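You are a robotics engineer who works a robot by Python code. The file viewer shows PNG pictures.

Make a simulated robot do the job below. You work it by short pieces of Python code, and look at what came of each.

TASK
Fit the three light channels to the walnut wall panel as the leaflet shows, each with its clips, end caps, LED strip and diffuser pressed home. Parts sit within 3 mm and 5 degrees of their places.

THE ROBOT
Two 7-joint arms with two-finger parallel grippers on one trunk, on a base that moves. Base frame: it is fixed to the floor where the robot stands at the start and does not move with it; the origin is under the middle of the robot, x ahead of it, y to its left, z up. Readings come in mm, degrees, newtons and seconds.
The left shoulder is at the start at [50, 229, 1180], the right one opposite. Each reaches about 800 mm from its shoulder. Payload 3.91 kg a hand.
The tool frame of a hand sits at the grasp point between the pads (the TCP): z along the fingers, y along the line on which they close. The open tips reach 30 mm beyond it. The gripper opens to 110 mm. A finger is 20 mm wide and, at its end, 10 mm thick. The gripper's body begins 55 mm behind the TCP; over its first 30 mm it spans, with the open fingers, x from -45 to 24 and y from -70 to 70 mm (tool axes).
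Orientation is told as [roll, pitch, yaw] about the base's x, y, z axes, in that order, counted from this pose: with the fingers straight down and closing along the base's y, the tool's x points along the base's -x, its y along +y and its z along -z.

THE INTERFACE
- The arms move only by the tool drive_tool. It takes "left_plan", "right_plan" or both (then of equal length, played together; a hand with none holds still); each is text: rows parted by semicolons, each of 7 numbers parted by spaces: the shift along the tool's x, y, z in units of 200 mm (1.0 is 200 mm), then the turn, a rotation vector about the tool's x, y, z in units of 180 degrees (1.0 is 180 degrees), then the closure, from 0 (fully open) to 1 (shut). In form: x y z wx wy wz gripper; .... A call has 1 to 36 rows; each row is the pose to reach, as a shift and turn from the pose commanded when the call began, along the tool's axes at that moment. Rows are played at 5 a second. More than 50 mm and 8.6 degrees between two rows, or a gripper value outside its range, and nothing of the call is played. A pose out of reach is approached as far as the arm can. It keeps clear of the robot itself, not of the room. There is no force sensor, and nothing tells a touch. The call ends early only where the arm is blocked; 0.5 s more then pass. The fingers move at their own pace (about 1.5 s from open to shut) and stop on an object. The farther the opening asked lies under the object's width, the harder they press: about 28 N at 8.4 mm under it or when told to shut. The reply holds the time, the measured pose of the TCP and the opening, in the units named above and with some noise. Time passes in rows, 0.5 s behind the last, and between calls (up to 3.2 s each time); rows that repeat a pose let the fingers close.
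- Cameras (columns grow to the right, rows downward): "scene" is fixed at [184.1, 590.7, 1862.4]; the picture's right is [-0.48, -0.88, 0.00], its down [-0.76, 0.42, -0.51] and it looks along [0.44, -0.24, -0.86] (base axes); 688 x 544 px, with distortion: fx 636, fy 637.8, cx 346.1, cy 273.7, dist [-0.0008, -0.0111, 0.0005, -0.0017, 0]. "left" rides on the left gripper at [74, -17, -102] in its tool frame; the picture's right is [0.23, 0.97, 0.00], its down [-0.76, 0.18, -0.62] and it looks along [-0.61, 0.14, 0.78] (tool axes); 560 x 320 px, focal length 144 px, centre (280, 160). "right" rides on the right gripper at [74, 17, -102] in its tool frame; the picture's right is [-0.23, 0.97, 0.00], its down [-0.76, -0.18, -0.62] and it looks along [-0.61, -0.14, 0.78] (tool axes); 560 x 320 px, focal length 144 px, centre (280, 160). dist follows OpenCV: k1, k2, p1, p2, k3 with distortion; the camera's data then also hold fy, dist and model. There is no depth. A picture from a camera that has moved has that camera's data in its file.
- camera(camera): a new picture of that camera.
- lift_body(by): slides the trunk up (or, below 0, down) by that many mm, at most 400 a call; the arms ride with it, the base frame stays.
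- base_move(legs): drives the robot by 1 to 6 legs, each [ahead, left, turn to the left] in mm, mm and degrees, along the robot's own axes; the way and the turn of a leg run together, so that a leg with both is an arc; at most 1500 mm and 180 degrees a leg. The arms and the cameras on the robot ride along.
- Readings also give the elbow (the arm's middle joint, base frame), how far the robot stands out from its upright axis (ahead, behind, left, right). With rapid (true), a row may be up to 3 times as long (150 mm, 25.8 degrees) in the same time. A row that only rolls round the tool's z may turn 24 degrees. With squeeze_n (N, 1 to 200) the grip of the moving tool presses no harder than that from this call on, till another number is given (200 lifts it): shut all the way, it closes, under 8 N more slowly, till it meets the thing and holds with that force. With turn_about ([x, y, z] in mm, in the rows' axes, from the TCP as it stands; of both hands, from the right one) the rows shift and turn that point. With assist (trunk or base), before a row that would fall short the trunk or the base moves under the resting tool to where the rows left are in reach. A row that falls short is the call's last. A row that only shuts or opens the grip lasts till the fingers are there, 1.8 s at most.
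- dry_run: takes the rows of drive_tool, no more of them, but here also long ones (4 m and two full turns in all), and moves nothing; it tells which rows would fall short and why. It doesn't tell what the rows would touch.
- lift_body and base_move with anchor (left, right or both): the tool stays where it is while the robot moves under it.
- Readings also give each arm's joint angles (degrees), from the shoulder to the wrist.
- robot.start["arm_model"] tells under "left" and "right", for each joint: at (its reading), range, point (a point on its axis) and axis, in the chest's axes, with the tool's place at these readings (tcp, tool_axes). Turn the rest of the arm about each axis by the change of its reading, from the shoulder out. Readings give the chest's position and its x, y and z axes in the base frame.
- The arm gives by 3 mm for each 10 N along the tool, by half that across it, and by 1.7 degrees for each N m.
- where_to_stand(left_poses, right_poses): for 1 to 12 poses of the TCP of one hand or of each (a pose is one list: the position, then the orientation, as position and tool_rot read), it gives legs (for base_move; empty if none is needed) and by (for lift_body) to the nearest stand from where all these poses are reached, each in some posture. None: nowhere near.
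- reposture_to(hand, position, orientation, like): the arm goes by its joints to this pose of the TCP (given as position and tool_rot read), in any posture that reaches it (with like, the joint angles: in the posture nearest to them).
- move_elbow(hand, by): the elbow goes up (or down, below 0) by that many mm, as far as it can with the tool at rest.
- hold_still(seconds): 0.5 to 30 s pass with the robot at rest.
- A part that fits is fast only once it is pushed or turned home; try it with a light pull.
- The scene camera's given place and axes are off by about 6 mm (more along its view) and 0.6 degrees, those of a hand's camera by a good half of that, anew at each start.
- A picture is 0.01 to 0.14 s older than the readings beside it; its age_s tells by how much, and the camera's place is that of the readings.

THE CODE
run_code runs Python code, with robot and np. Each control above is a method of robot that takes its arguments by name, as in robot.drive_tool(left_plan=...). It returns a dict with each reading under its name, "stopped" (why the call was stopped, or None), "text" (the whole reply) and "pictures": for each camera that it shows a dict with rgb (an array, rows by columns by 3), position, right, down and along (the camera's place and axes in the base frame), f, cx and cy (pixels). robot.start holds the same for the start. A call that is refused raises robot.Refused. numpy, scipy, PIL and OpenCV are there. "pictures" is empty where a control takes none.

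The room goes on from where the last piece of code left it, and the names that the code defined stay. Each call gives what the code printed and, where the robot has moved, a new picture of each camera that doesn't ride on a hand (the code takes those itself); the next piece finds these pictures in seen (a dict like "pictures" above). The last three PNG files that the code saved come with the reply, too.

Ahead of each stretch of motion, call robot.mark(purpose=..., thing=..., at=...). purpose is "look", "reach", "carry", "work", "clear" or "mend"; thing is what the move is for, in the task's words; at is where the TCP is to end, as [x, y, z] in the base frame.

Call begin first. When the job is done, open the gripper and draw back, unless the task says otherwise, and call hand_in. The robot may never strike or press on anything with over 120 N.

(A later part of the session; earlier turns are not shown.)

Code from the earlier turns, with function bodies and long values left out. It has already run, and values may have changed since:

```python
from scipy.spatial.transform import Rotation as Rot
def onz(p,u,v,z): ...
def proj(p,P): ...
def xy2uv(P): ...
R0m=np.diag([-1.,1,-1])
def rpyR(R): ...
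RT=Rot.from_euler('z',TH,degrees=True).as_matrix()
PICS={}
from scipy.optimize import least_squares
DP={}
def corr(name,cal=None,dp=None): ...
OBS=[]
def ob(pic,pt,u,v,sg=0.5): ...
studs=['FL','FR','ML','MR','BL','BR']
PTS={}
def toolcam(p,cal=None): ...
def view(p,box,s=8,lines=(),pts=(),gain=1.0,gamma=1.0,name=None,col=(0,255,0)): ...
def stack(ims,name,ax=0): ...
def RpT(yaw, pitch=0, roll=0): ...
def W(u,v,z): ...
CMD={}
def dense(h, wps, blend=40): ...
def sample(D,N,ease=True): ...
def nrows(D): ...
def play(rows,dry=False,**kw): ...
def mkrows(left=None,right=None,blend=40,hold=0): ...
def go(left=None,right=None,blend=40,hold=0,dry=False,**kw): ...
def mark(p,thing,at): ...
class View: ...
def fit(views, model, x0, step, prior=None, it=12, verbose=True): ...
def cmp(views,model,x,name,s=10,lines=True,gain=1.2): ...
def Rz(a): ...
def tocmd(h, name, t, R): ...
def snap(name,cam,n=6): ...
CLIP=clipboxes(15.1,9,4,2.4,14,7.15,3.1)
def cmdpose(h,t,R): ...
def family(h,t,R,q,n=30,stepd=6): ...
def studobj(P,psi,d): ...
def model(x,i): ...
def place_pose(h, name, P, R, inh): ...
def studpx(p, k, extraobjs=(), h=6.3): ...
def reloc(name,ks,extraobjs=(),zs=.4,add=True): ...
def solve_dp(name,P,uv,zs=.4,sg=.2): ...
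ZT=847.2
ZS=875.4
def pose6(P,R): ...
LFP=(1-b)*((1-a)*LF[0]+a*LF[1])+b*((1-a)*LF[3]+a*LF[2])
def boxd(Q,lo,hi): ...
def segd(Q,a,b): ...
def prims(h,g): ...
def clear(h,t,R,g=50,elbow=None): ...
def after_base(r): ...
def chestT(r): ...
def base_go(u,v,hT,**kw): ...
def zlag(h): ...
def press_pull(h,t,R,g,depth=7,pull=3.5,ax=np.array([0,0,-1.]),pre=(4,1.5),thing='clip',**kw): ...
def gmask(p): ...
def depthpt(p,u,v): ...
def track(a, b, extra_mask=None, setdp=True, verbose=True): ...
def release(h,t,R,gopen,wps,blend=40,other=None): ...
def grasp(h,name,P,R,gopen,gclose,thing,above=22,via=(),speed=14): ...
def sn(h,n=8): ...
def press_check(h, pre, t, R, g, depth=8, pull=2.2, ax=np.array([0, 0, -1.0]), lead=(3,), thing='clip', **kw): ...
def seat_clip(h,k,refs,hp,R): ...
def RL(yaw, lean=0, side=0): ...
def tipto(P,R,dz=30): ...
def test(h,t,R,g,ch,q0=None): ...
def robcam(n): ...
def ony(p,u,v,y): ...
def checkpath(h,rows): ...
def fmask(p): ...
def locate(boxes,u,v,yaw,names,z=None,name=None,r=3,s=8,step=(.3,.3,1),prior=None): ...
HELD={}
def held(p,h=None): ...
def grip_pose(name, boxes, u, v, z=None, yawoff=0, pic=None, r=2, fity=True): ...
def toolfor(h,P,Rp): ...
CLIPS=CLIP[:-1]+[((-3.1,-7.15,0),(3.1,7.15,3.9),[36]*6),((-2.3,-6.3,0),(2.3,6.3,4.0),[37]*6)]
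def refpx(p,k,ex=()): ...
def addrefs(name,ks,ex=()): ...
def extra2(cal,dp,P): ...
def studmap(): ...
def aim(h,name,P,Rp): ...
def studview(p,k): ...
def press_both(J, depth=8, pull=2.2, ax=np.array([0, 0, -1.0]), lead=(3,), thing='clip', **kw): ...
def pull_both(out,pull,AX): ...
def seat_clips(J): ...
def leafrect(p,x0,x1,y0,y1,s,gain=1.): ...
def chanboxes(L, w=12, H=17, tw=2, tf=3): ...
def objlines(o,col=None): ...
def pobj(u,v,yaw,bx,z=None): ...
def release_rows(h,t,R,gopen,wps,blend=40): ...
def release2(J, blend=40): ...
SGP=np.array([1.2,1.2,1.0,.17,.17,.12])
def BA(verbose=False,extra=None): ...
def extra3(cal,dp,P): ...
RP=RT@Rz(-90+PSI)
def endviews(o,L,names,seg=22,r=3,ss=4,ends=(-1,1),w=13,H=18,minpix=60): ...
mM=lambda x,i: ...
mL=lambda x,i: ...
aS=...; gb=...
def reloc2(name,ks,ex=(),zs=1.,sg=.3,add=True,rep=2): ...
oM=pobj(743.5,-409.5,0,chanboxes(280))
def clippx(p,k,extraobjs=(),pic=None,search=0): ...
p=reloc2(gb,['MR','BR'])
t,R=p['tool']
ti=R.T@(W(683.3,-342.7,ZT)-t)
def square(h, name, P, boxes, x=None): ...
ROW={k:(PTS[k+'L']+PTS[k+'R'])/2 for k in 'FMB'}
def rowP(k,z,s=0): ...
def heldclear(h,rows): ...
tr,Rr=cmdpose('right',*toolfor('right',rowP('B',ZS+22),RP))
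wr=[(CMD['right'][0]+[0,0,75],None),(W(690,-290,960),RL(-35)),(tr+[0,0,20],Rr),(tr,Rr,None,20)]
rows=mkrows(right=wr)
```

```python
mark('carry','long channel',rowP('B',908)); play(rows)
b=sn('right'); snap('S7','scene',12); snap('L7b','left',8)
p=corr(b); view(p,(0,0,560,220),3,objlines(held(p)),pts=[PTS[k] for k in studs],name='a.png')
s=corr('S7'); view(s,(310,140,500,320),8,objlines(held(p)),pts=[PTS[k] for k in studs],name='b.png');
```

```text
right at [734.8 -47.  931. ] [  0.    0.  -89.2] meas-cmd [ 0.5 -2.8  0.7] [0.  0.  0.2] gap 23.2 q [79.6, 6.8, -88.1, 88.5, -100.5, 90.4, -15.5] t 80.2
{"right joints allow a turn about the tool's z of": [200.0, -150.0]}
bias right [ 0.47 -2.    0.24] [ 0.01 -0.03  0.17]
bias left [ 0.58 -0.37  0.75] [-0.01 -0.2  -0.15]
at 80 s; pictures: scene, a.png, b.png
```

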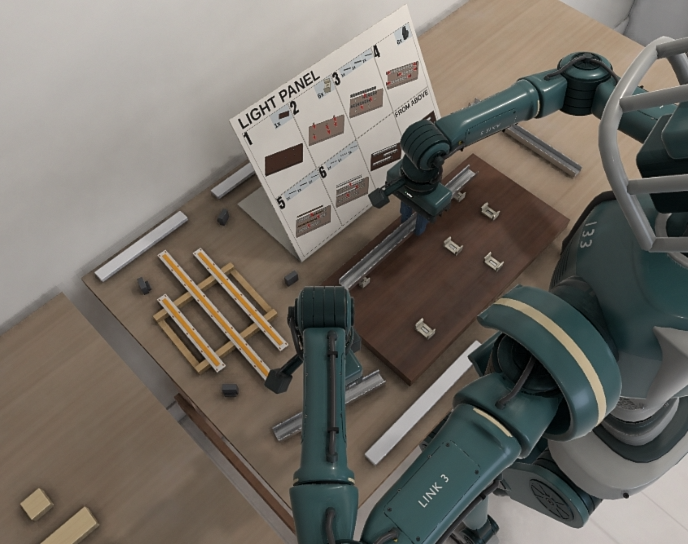

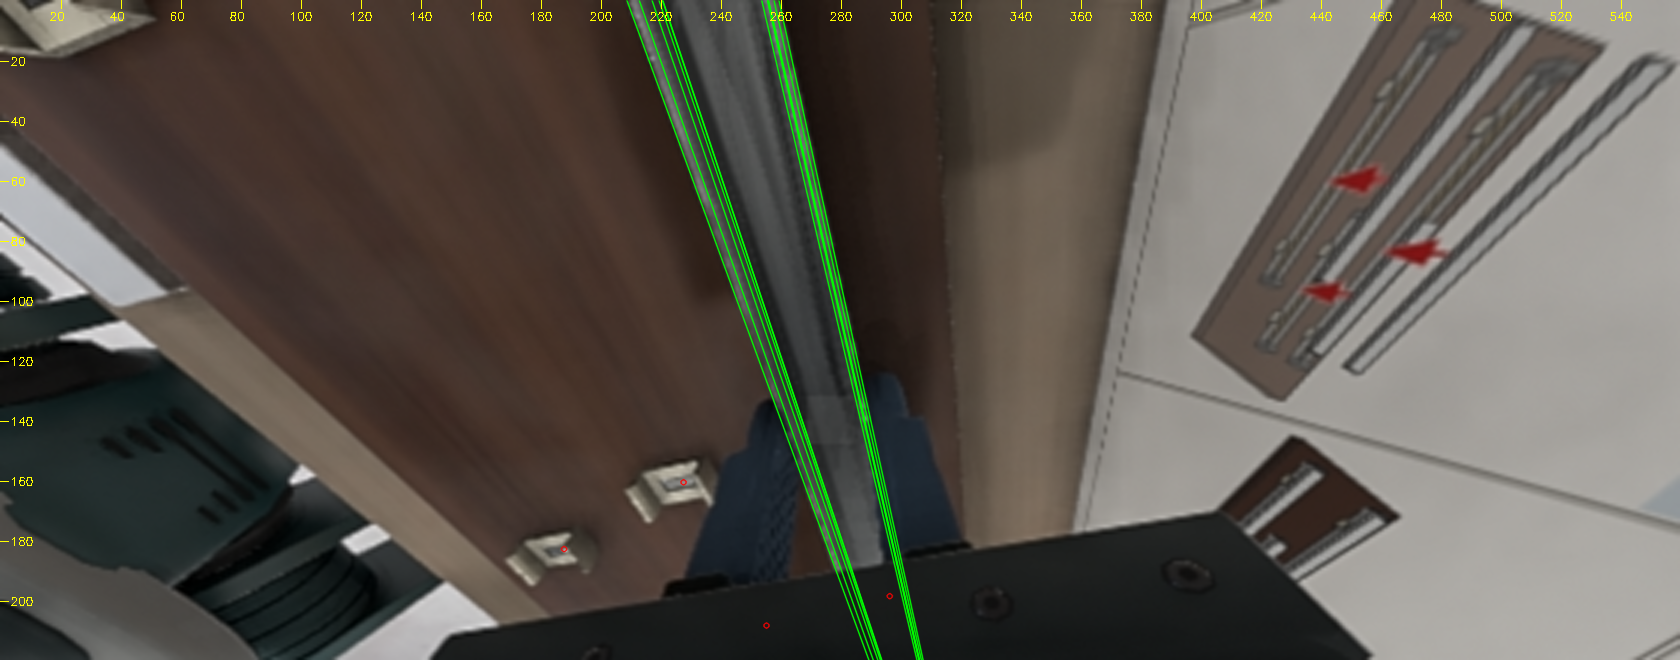

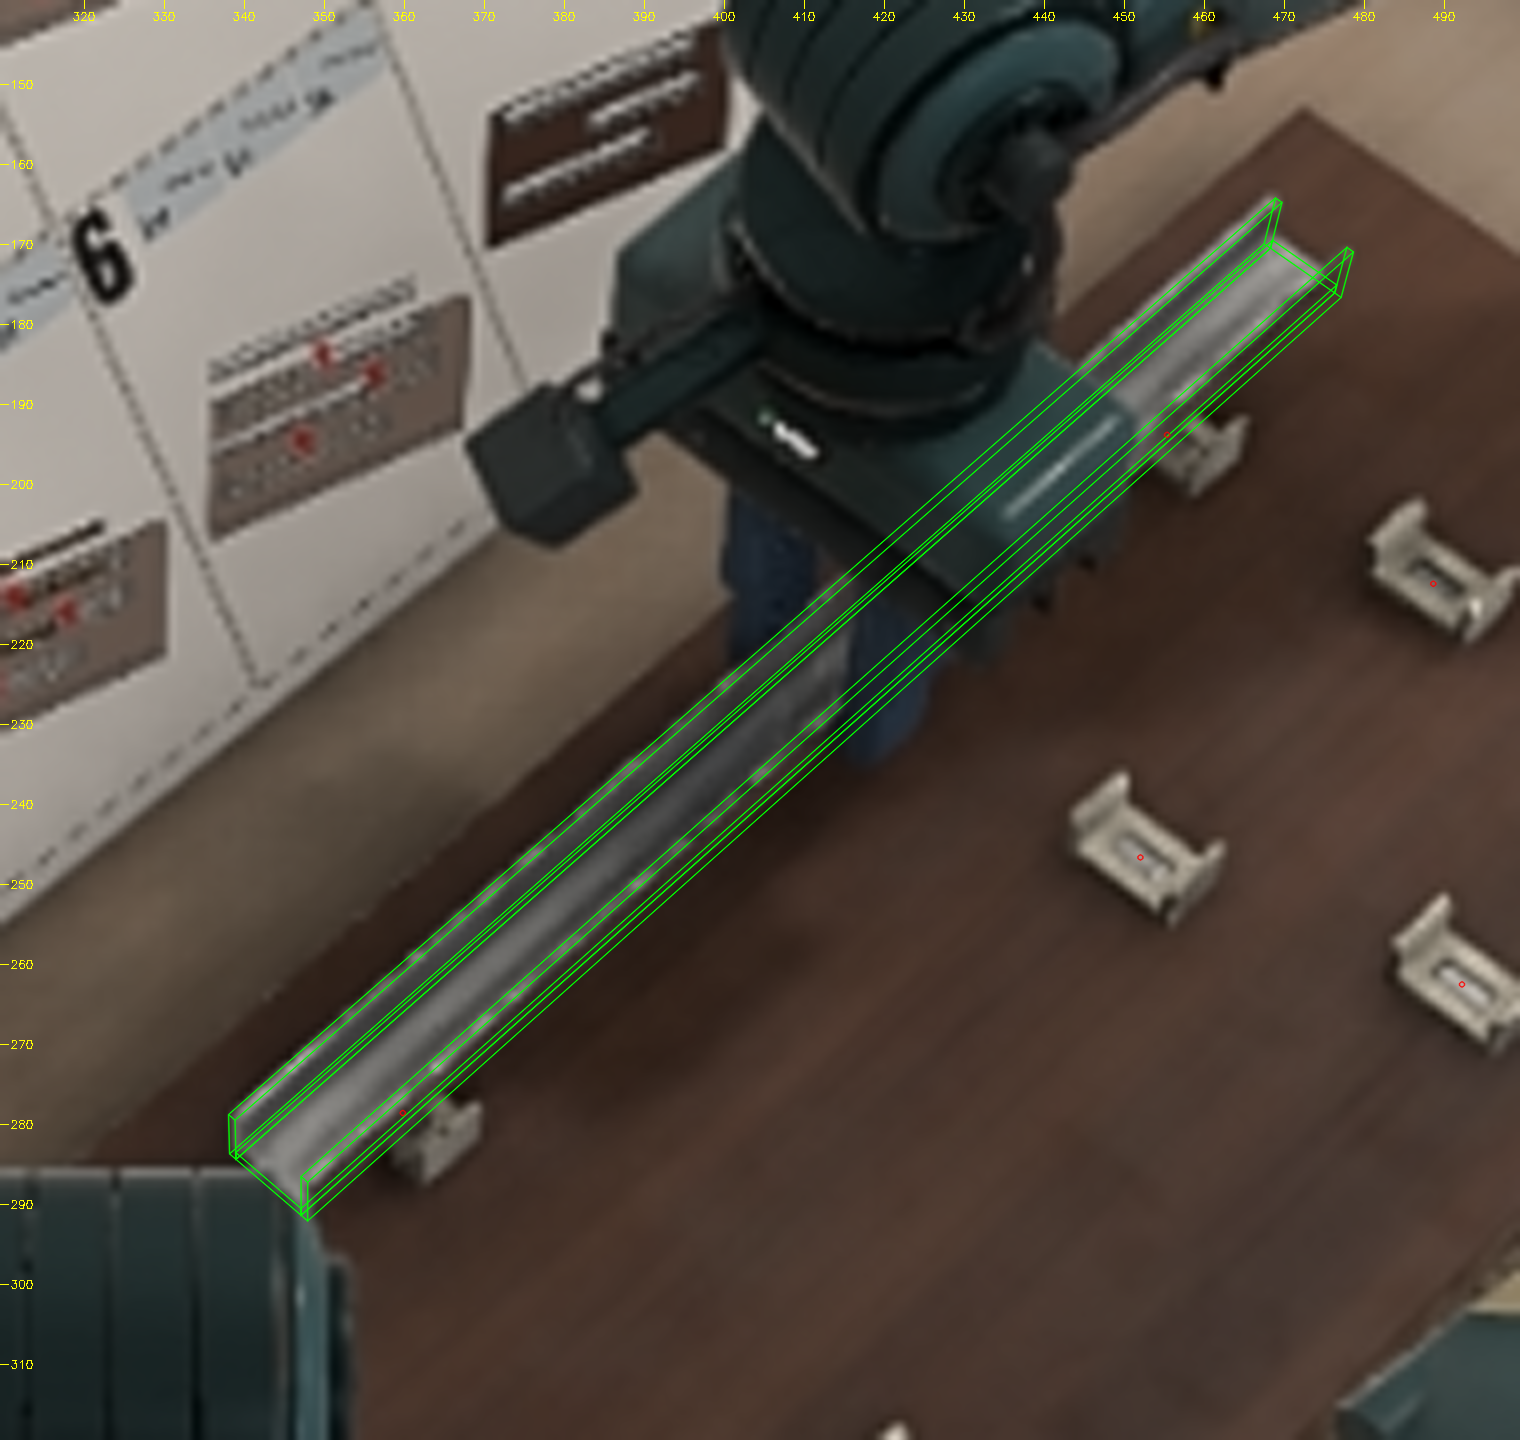

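```python
p=reloc2(b,['ML','FR'])
def rel(o,k):
    d=RP.T@(o[0]-ROW[k]); e=Rot.from_matrix(RP.T@o[1]).as_rotvec(); return 'off(along-left %.2f, u %.2f, z %.2f) rot %s'%(-d[0],d[1],d[2],np.round(np.degrees(e),2))
o=held(p); print(rel(o,'B'))
def scenefit(sname,o,L,ends=(-1,1),pic=None,seg=25,**kw):
    vs=endviews(o,L,[sname],seg=seg,ends=ends,**kw)
    m=lambda x,i:[(o[0]+o[1]@[x[0],x[1],0],o[1]@Rz(x[2]),o[2])]
    x=fit(vs,m,[0,0,0],[.4,.4,.15],prior=[4,3,1])
    if pic: cmp(vs,m,x,pic,10)
    return m(x,0)[0]
print(rel(scenefit('S7',o,360,pic='a.png',seg=22),'B'))
for k in('ML','MR','FR','FL'): print(k,xy2uv(clippx(corr('S7'),k)[1]))
```

```text
R125 tool [736.54 -46.57 929.74] [  0.1   -0.01 -89.2 ] tool-cmd [ 2.32 -2.34 -0.58] res [ 0.07 -0.11  0.09  0.05]
off(along-left -1.39, u 1.05, z 22.14) rot [0.1  0.02 0.2 ]
fit [ 1.64 -1.47  0.26] rms 11.92 it 4
off(along-left -3.04, u -0.42, z 22.13) rot [0.1  0.02 0.46]
ML [-0.35238503 -0.25702319]
MR [ 0.15779584 -1.6506344 ]
FR [-0.24786507 -0.33941373]
FL [-0.20824561 -0.2883848 ]
at 80 s; pictures: a.png
```

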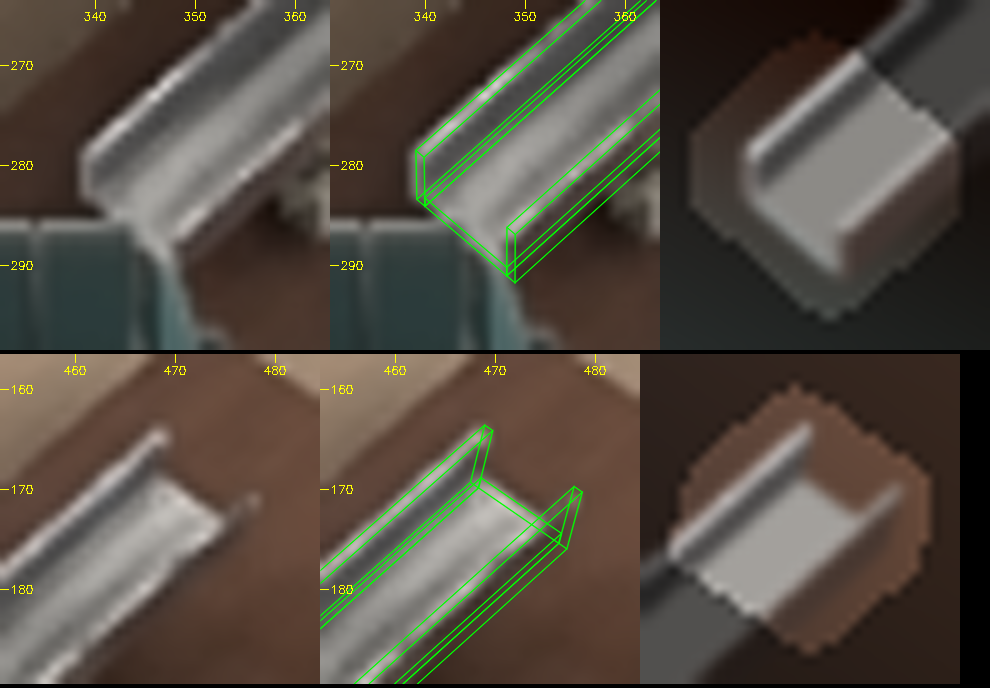

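```python
ti,Ri,bx=HELD['right']; HELD['right']=(ti+[-.6,-.4,.6],Ri,bx)
t,Rc=aim('right',b,rowP('B',ZS+13),RP)
go(right=[(t,Rc,None,10)])
b2=sn('right'); snap('S8','scene',12); track(b,b2); p=reloc2(b2,['ML','FR']); o=held(p); print(rel(o,'B'))
print(rel(scenefit('S8',o,360,pic='a.png',seg=22),'B'))
view(corr('S8'),(325,150,490,305),9,name='b.png');
```

```text
right at [734.8 -44.3 922.4] [  0.1  -0.1 -89.6] meas-cmd [ 1.2 -2.1  0.5] [-0.1 -0.2  0. ] gap 23.2 q [78.8, 6.4, -88.8, 88.0, -101.2, 89.7, -15.1] t 80.7
{"right joints allow a turn about the tool's z of": [200.0, -150.0]}
bias right [ 1.41 -1.84 -0.33] [-0.06 -0.15 -0.03]
 track R125 -> R126 n 79 med 0.2 moved [-0.72  2.06 -8.58] rot [ 0.06 -0.03 -0.46] tool [735.82 -44.51 921.16] tool-cmd [ 2.23 -2.28 -0.78]
R126 tool [735.96 -44.13 921.39] [  0.05  -0.11 -89.63] tool-cmd [ 2.37 -1.9  -0.55] res [ 0.11 -0.07 -0.04  0.05]
off(along-left 0.40, u 0.08, z 13.19) rot [ 0.05 -0.08 -0.23]
fit [ 1.88 -1.    0.17] rms 12.67 it 2
off(along-left -1.48, u -0.92, z 13.19) rot [ 0.05 -0.08 -0.06]
at 81 s; pictures: scene, a.png, b.png
```

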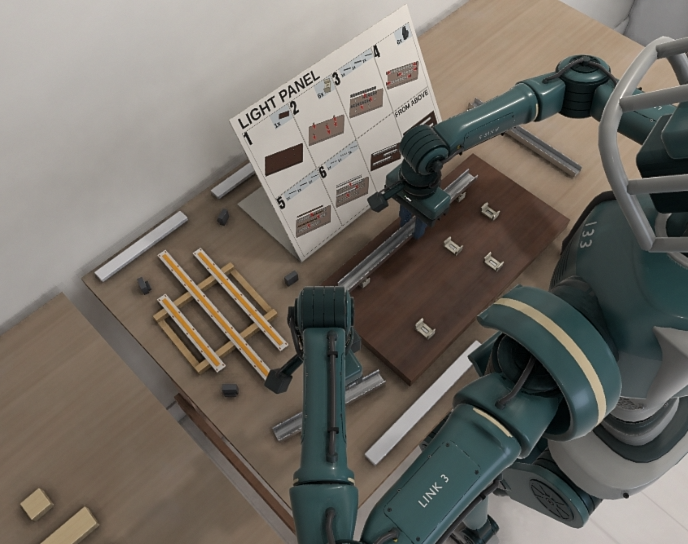

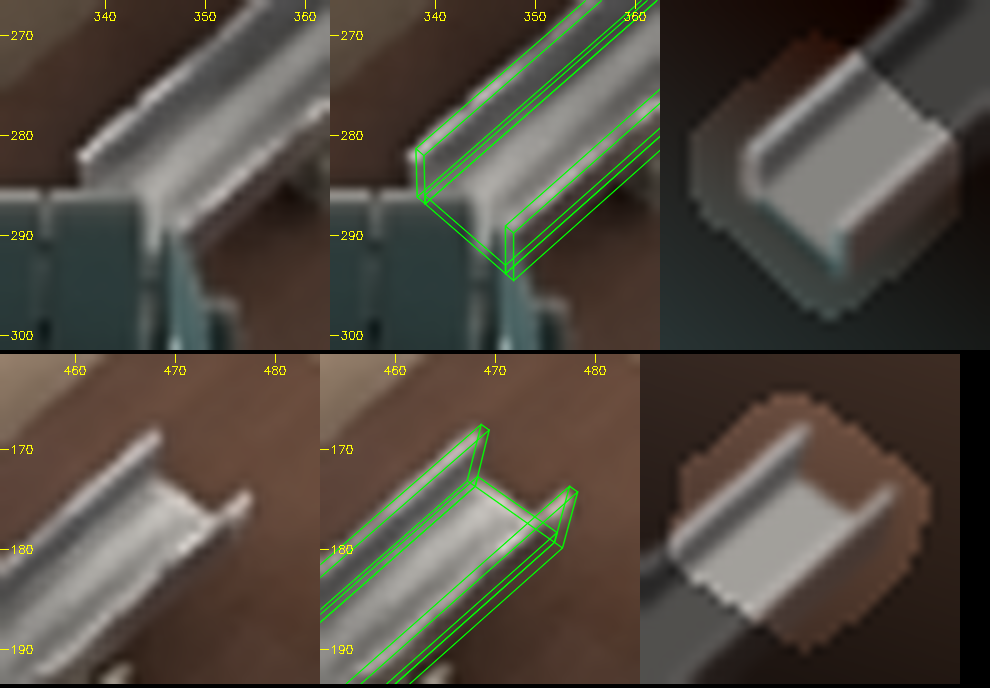

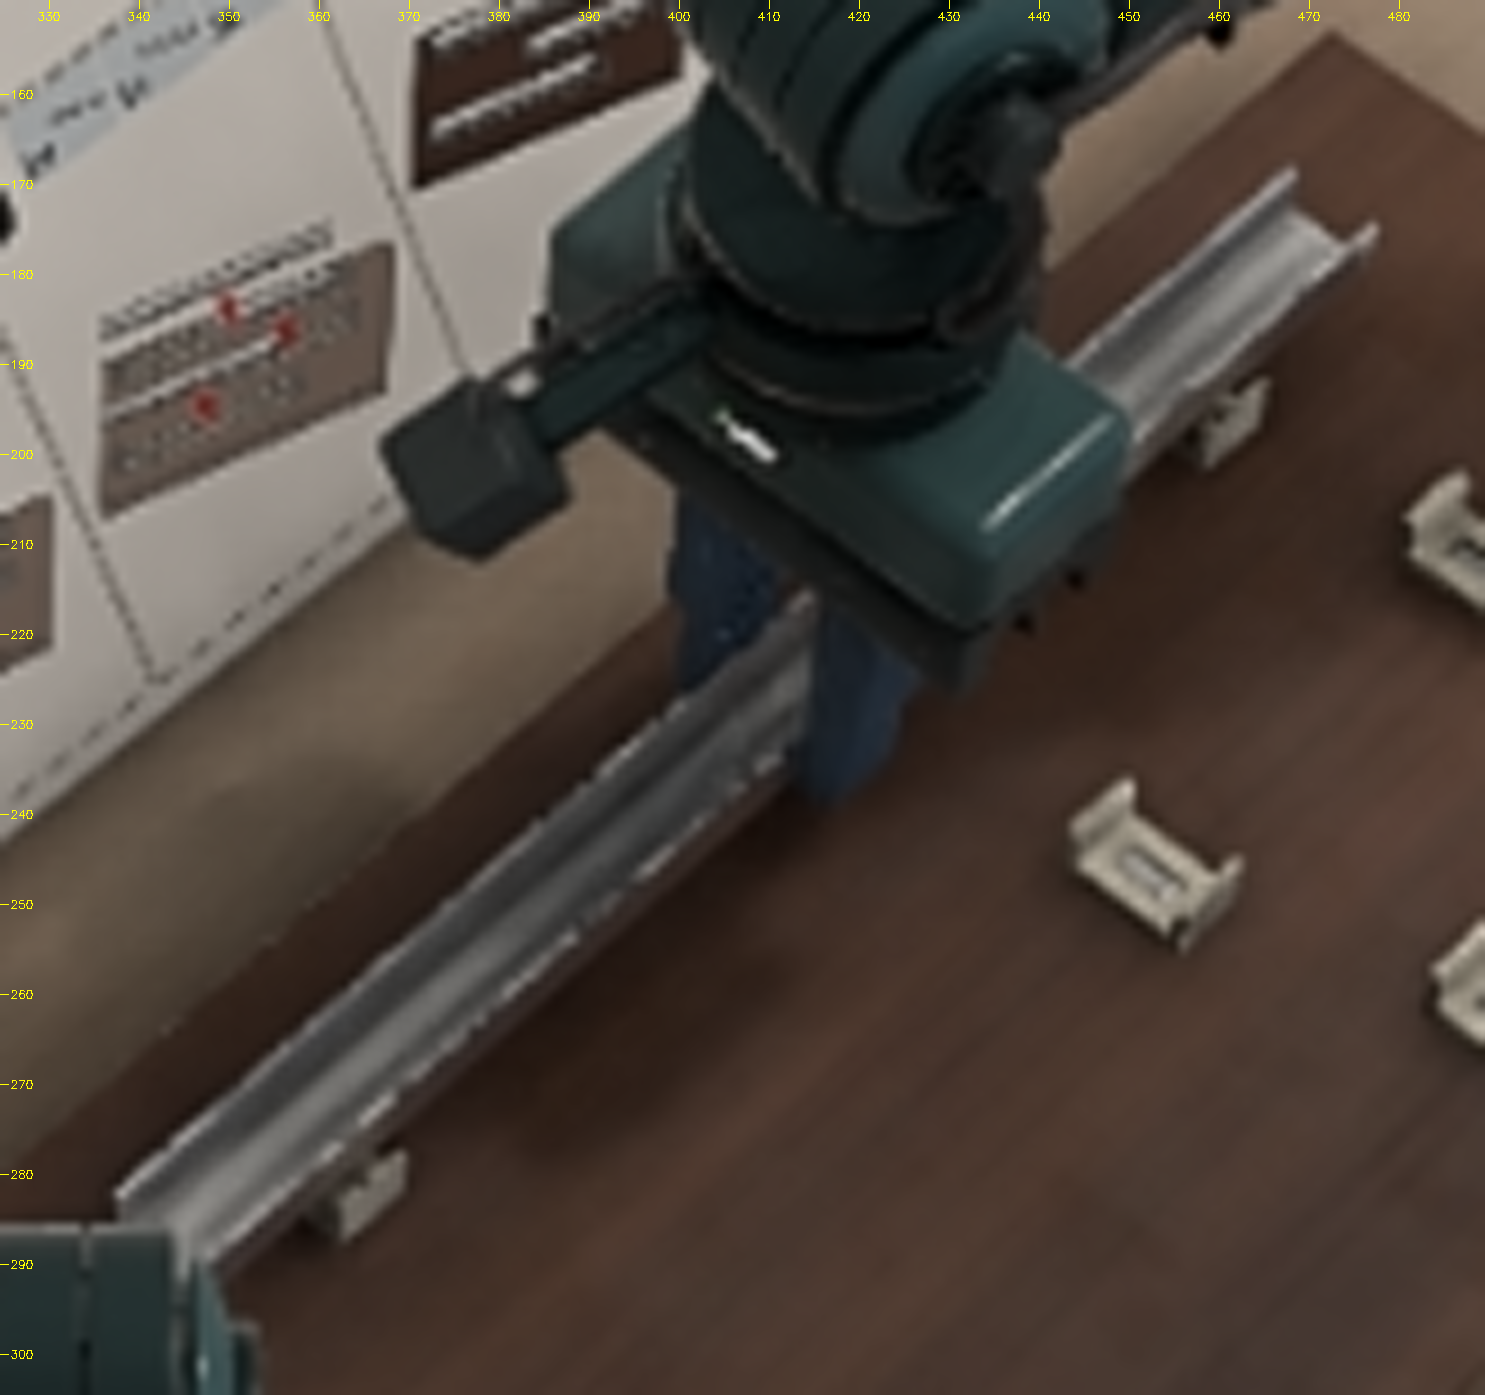

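```python
t,Rc=aim('right',b2,rowP('B',ZS),RP@Rz(-.08)); t=t+W(.3,.3,0)
out=press_both({'right':(b2,t,Rc,12)},depth=10,pull=0,lead=(10,7,3.5),thing='long channel')
p=corr(out['right']['pic']); o=held(p); print(rel(o,'B'))
snap('S9','scene',12); view(corr('S9'),(325,150,490,305),9,objlines((rowP('B',ZS),RP,chanboxes(360))),name='b.png');
```

```text
right at [734.5 -46.3 907. ] [  0.2   0.1 -89.6] meas-cmd [ 0.7 -4.   8.1] [ 0.1 -0.4 -0.1] gap 23.2 q [77.4, 6.2, -89.8, 86.9, -102.5, 88.1, -15.8] t 82.1
{"right joints allow a turn about the tool's z of": [200.0, -150.0]}
bias right [ 1.07 -2.18  8.54] [ 0.07 -0.29 -0.15]
 track R126 -> R127 n 73 med 0.27 moved [  0.49  -0.18 -14.85] rot [ 0.42 -0.2   0.1 ] tool [736.45 -44.31 906.54] tool-cmd [ 2.6  -1.94  7.62]
  right seat-aim [ 0.24 -0.04 -1.83] force ~27 N
off(along-left 0.45, u 0.69, z -1.66) rot [ 0.25  0.33 -0.13]
at 82 s; pictures: scene, b.png
```

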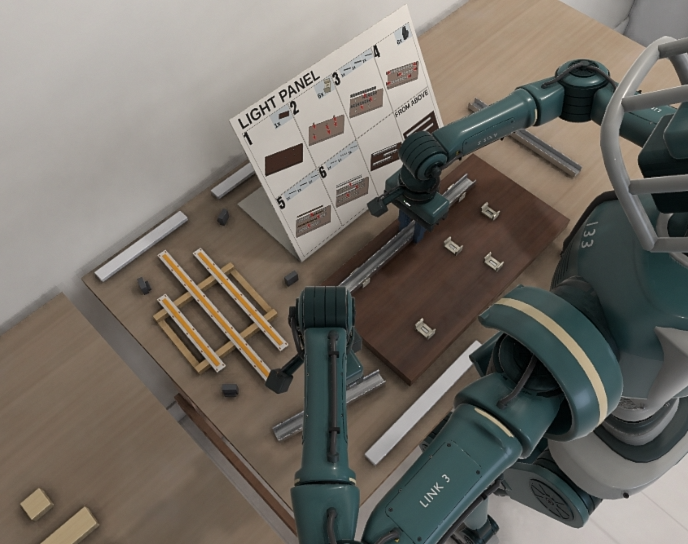

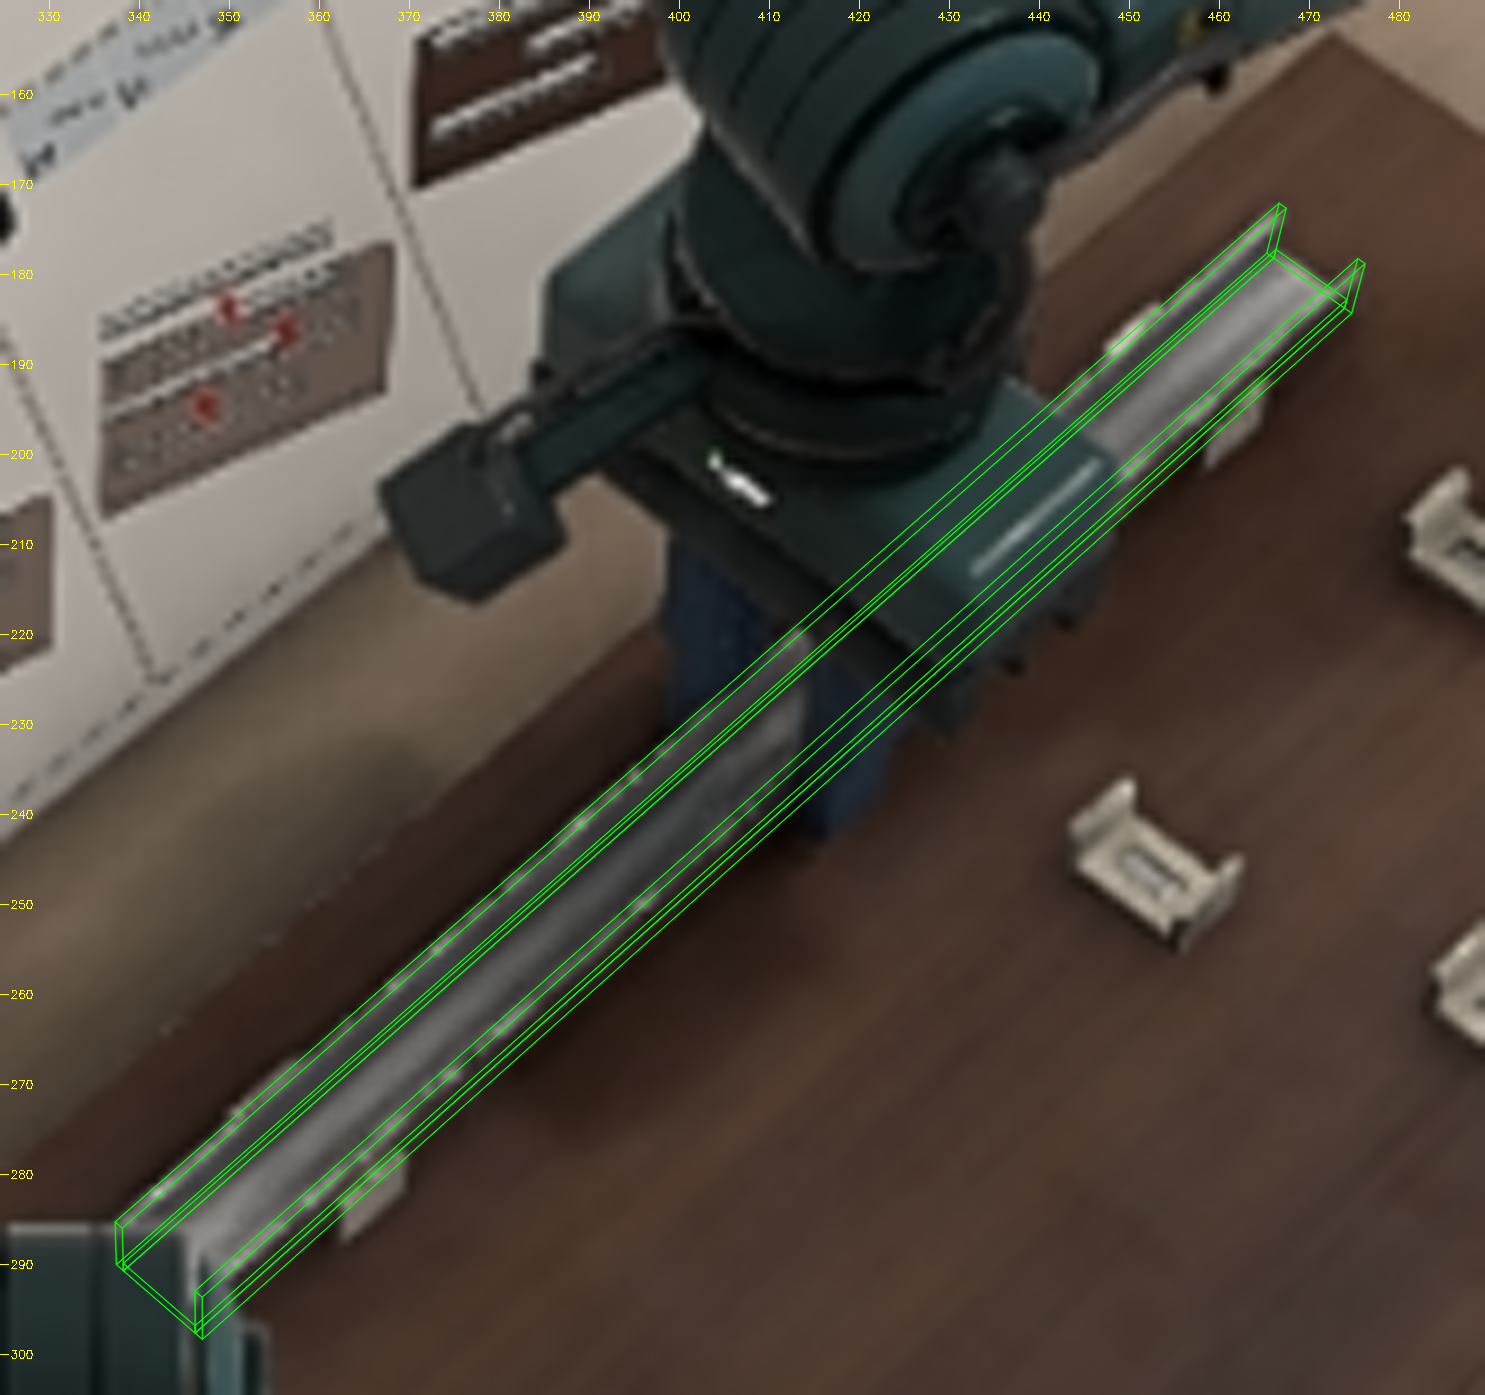

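```python
DOWN=np.array([0,0,-1.]); pull_both(out,2.5,{'right':DOWN})
pS=corr(aS); oS=pobj(607,289,-104,chanboxes(200))
stack([view(pS,(270,12,320,50),14,objlines(oS)),view(pS,(245,128,295,166),14,objlines(oS),pts=[PTS['pFL']]),view(pS,(270,12,320,50),14),view(pS,(245,128,295,166),14)],'a.png')
view(pS,(190,85,370,200),8,pts=[PTS[k] for k in('pBL','d3','d4','BL')],name='b.png');
```

```text
right at [734.5 -46.3 907. ] [  0.1   0.1 -89.6] meas-cmd [ 0.5 -3.9 -2.6] [ 0.1 -0.3 -0.1] gap 23.2 q [77.6, 6.4, -89.8, 87.4, -102.4, 88.2, -15.5] t 82.7
{"right joints allow a turn about the tool's z of": [200.0, -150.0]}
bias right [ 0.78 -2.14 -2.12] [ 0.07 -0.23 -0.15]
  right PULL moved 0.01 [ 0.02 -0.01  0.01]
at 83 s; pictures: scene, b.png
```

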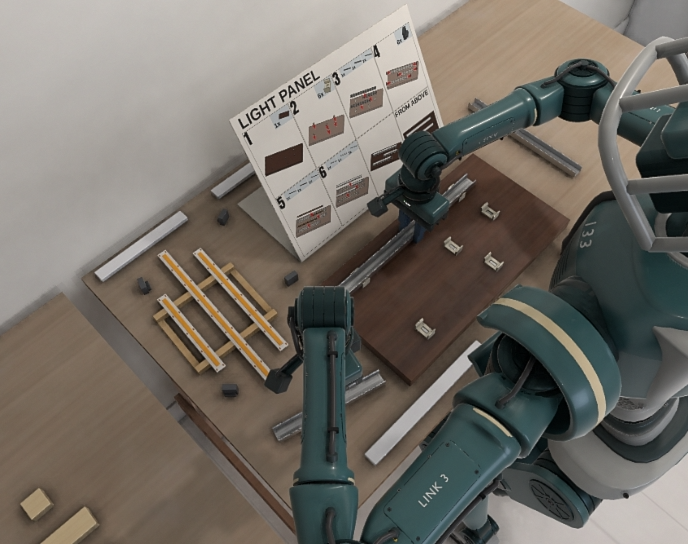

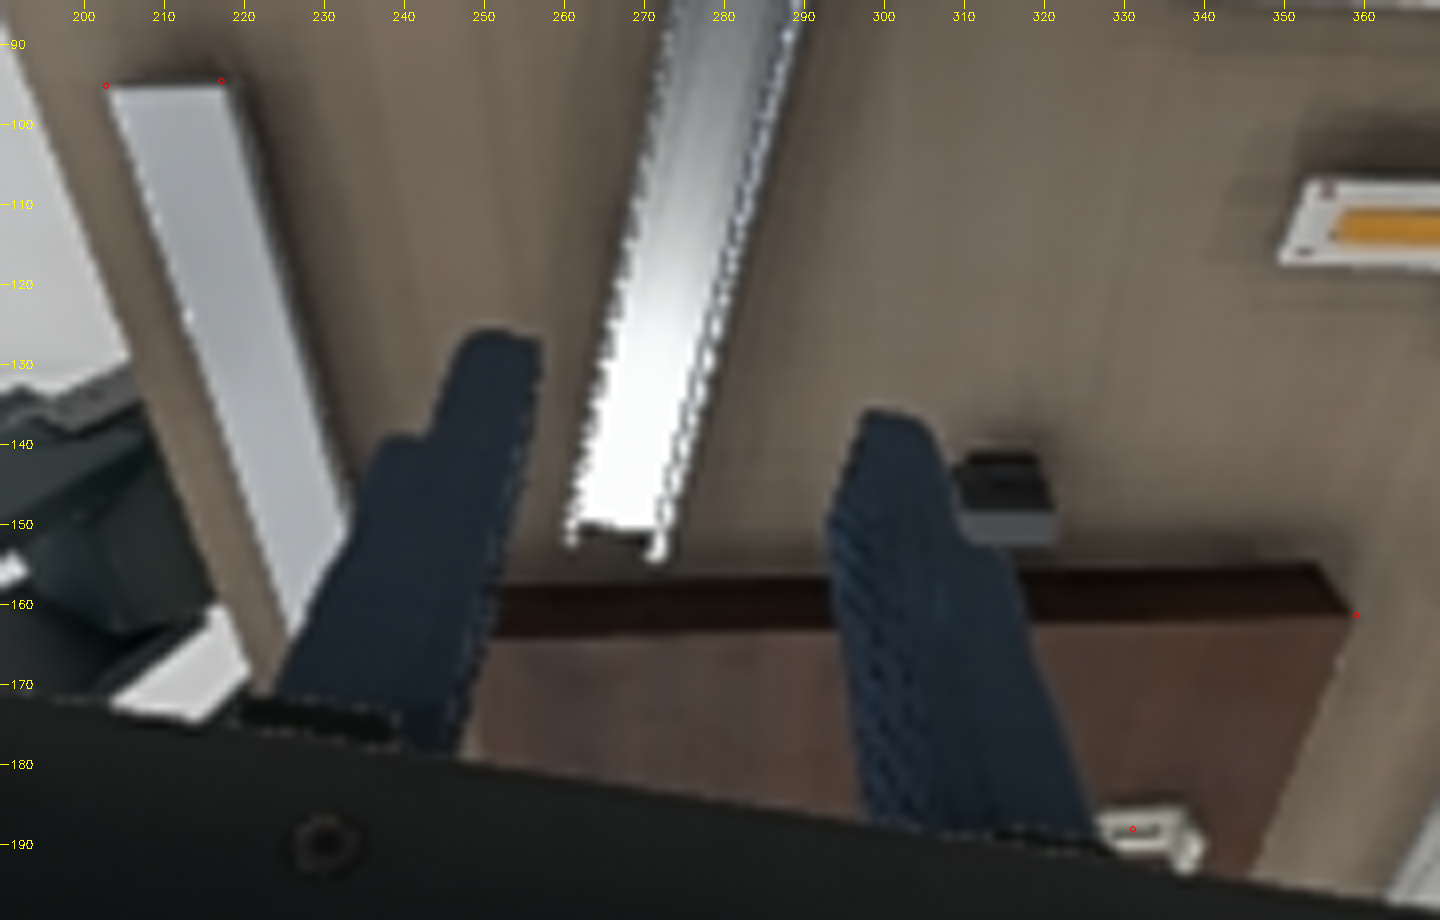

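```python
pS=corr(aS); e1=[onz(pS,*uv,ZT+17) for uv in((260.7,153),(271.6,154.8))]; e2=[onz(pS,*uv,ZT+17) for uv in((285.3,23.7),(304.5,29.2))]
A_,B_=xy2uv(np.mean(e1,0)),xy2uv(np.mean(e2,0)); print(A_,B_,np.linalg.norm(A_-B_)); cS=(A_+B_)/2; dS=(B_-A_)/np.linalg.norm(B_-A_); yS=np.degrees(np.arctan2(-dS[1],-dS[0])); print(cS,yS)
Pg=W(*(cS+14*dS)[:2],882); tl,Rl=tocmd('left',aS,Pg,RL(yS))
orr=out['right']
X=release_rows('right',orr['seat'],orr['R'],40,[(orr['seat']+[0,0,60],None),(W(745.4,-409.7,945),RL(0),40)])
rrows=X[0]+sample(X[1],nrows(X[1]))
Dl=dense('left',[(tl+[0,0,25],Rl,40,40),(tl,Rl,40,13)],10); lrows=sample(Dl,len(rrows)-1)+[(tl,Rl,12.)]
rows={'left':lrows,'right':rrows}; checkpath('right',rrows); r=play(rows,dry=True)
if r['text'].startswith('every'):
    mark('reach','short channel',Pg); play(rows)
    ga=sn('left'); bM=sn('right'); snap('S10','scene',10)
    stack([view(corr(ga),(0,0,560,220),2.6,objlines(pobj(*cS[:2],yS,chanboxes(200)))),view(corr(bM),(0,0,560,220),2.6,objlines(pobj(745.4,-409.7,0.08,chanboxes(280))),pts=[PTS[k] for k in studs+['pBR']])],'c.png')
```

```text
[581.75283723 191.48896882 864.2       ] [632.8084791  385.58282821 864.2       ] 200.69654910378972
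[607.28065816 288.53589852 864.2       ] -104.73757467701691
right path clearance {'leaf': 85, 'wall': 312, 'low': 30} ik err 0.0 q end [  84.   59.  -90.   98.  -94.   85. -147.]
every row is in reach
left at [610.7 303.7 883.7] [  -0.2    0.  -104.6] meas-cmd [0.2 1.5 2.6] [ 0. -0. -0.] gap 23.0 q [71.0, 98.2, -97.3, 133.4, 73.4, -69.5, -60.3] t 86.4
right at [ 745.  -412.   945.9] [ 0.1  0.1 -0.2] meas-cmd [-0.4 -2.3  0.9] [ 0.1  0.1 -0.2] gap 40.2 q [81.0, 59.4, -85.6, 98.1, -94.9, 87.3, -147.5] t 86.4
{"left joints allow a turn about the tool's z of": [110.0, -230.0], "right joints allow a turn about the tool's z of": [320.0, -20.0]}
bias left [0.31 0.23 1.63] [ 0.04 -0.01 -0.02]
bias right [-0.38 -1.28  0.75] [ 0.13  0.13 -0.15]
at 86 s; pictures: scene, c.png
```

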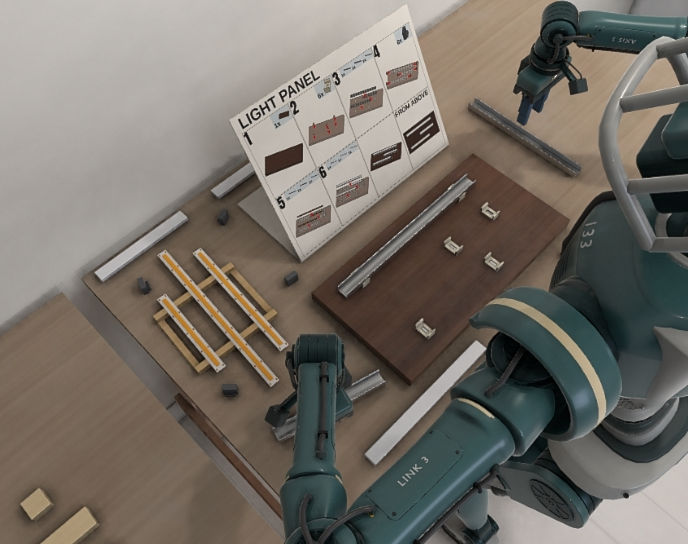

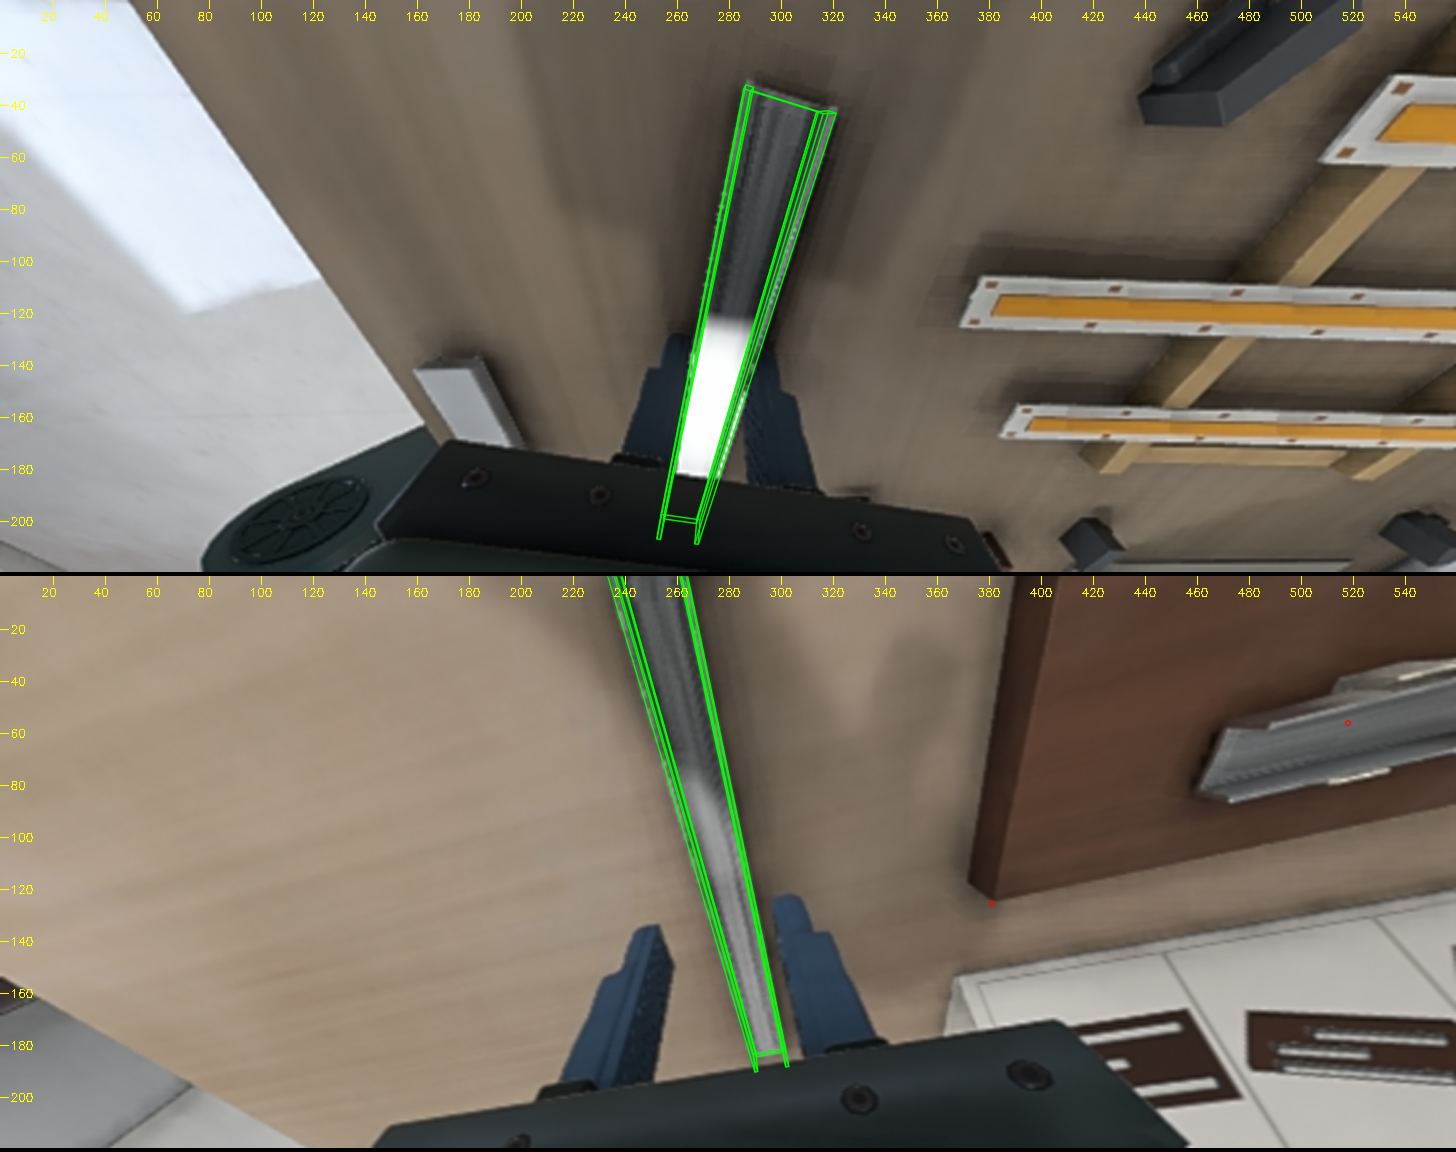

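```python
p=corr(ga); oS=pobj(*cS[:2],yS,chanboxes(200))
oB=(rowP('B',ZS),RP,chanboxes(360)); pm=corr(bM); s=corr('S10')
stack([view(p,(278,22,328,52),14),view(p,(278,22,328,52),14,objlines(oS))],'a.png',1)
stack([view(pm,(450,25,560,95),7),view(pm,(450,25,560,95),7,objlines(oB)+objlines((np.r_[PTS['BR'][:2],ZS-4],RP,CLIP[4:6]),(255,0,0)))],'b.png',1)
stack([view(s,(328,268,378,306),14,objlines(oB)),view(s,(440,166,490,204),14,objlines(oB))],'c.png',1)
```

```text
at 86 s; pictures: a.png, b.png, c.png
```

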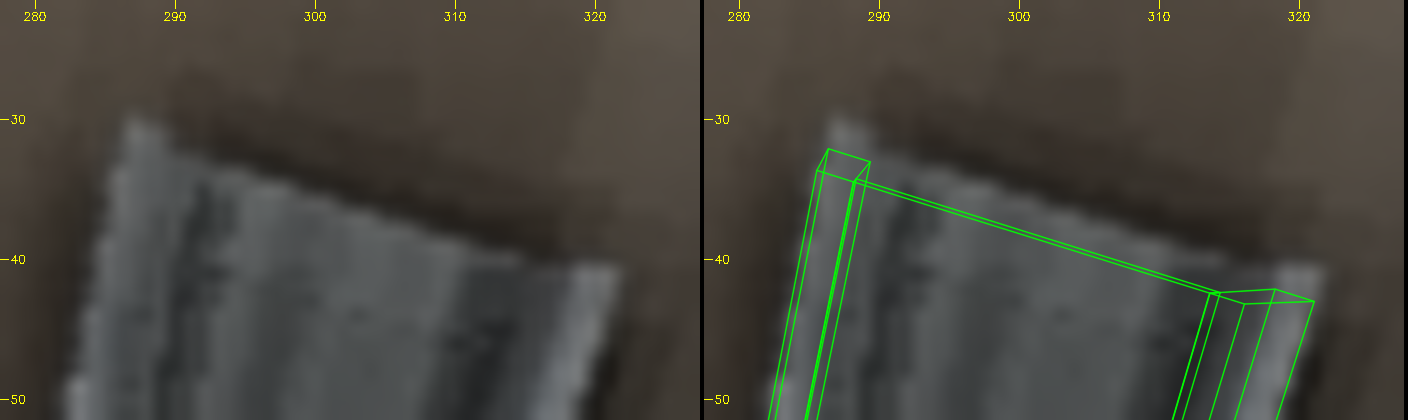

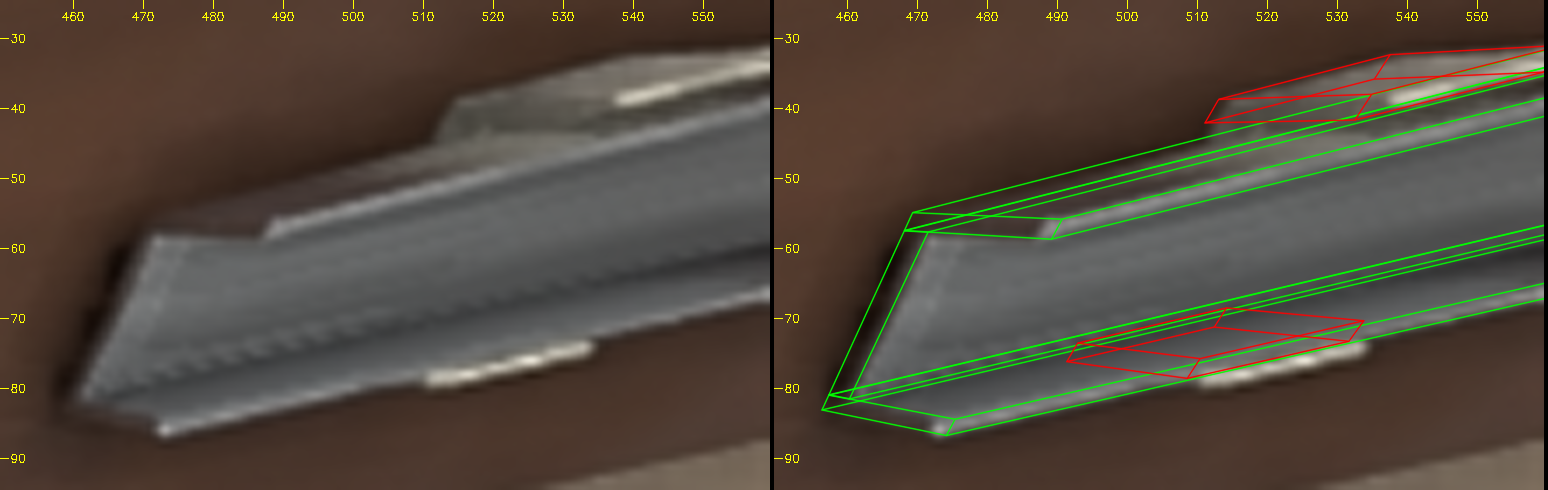

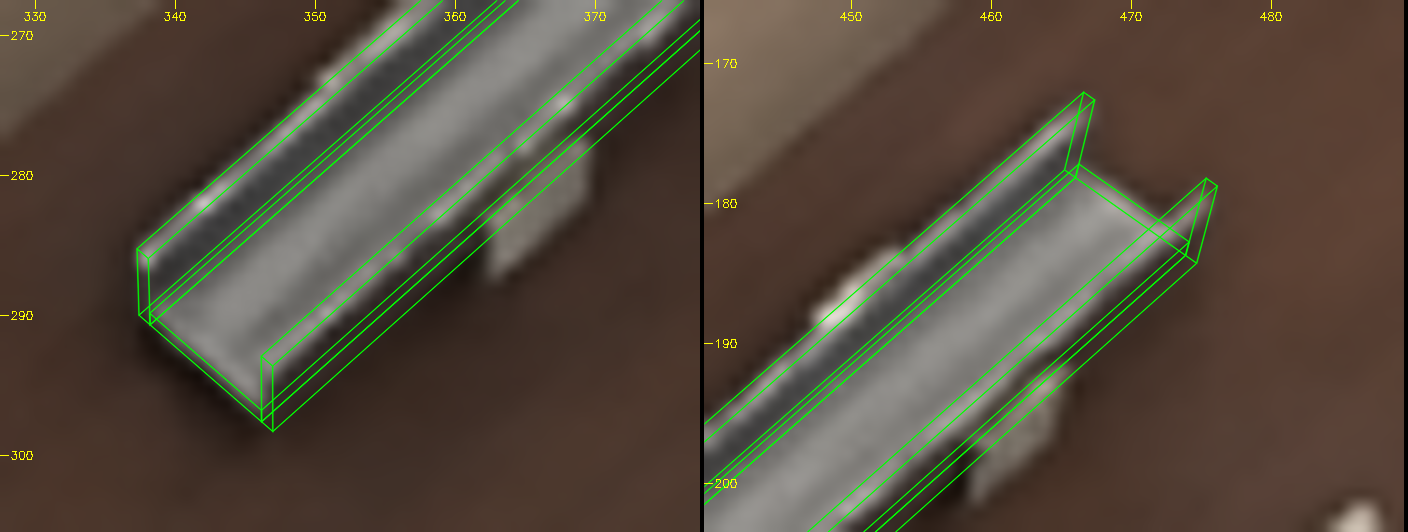

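```python
CH=lambda L:chanboxes(L,12,16,2,3)
p=corr(ga); t,R=p['tool']; zt=t[2]-ZT-.5; tc=toolcam(p)
ee=[onz(tc,*uv,zt-16) for uv in((286.7,29.6),(321.8,40.4))]; print(ee,np.linalg.norm(ee[0]-ee[1]))
square('left',ga,W(*cS[:2],ZT+.3),CH(200),x=np.mean(ee,0)[0]-100)
# right: locate by the panel corner, leaflet corner, long channel end
pm=corr(bM); print(proj(pm,PTS['pBR']),proj(pm,PTS['lfR']))
P3=[PTS['pBR'],np.r_[PTS['pBR'][:2],848],rowP('B',ZS+16,-180)+RP@[0,11,0],rowP('B',ZS+16,-180)+RP@[0,-11,0]]
uv=np.array([(382,124),(372,117),(472.3,86.2),(488,57.3)]); print(proj(pm,np.array(P3)))
def reloc_pts(name,P,uv,sg=.5):
    f=lambda d:np.r_[((proj(corr(name,None,d),np.array(P))-np.array(uv))/sg).ravel(),d/SGP]
    s=least_squares(f,np.zeros(6),loss='soft_l1',f_scale=2); DP[name]=s.x; p=corr(name); t,R=p['tool']
    print(name,'tool',np.round(xy2uv(t),2),np.round(rpyR(RT.T@R),2),'tool-cmd',np.round(xy2uv(t-PICS[name]['cmd'][0]),2),'res',np.round(s.fun[:2*len(P)]*sg,2)); return p
pm=reloc_pts(bM,P3,uv)
view(pm,(260,100,400,200),10,objlines(pobj(745.4,-409.7,0.08,CH(280))),pts=P3[:2],name='a.png')
tr,Rr=tocmd('right',bM,W(745.4,-409.7,882),RpT(0.08))
tl,Rl=cmdpose('left',*toolfor('left',rowP('M',ZS+24),RP))
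wl=[(CMD['left'][0]+[0,0,80],None),(tl+[0,0,22],Rl),(tl,Rl,None,20)]
lrows=mkrows(wl)['left']; Dr=dense('right',[(tr+[0,0,20],Rr,40,40),(tr,Rr,40,13)],10); rrows=sample(Dr,len(lrows)-1)+[(tr,Rr,12.)]
rows={'left':lrows,'right':rrows}; checkpath('left',lrows); r=play(rows,dry=True)
```

```text
[array([ 86.9986677 , -11.64982045,  19.05786936]), array([87.10409742, 12.47599413, 19.05786936])] 24.126044947886204
left held [-12.95  -0.4   35.25] pitch -0.02 dev 0.21
[380.91887504 125.45207204] [368.02662516 154.13065663]
[[380.91887504 125.45207204]
 [371.46399551 118.1958083 ]
 [473.59292608  85.32819255]
 [488.52372674  57.17982688]]
R130 tool [ 744.63 -412.4   947.32] [ 0.17  0.05 -0.1 ] tool-cmd [-0.77 -2.7   2.32] res [-0.77  0.93 -0.2   0.75  0.75 -1.07 -0.19 -0.01]
left path clearance {'leaf': 175, 'wall': 379, 'low': 28} ik err 0.0 q end [ 80.  11. -91. 104.  80. -90.  11.]
every row is in reach
at 86 s; pictures: scene, a.png
```

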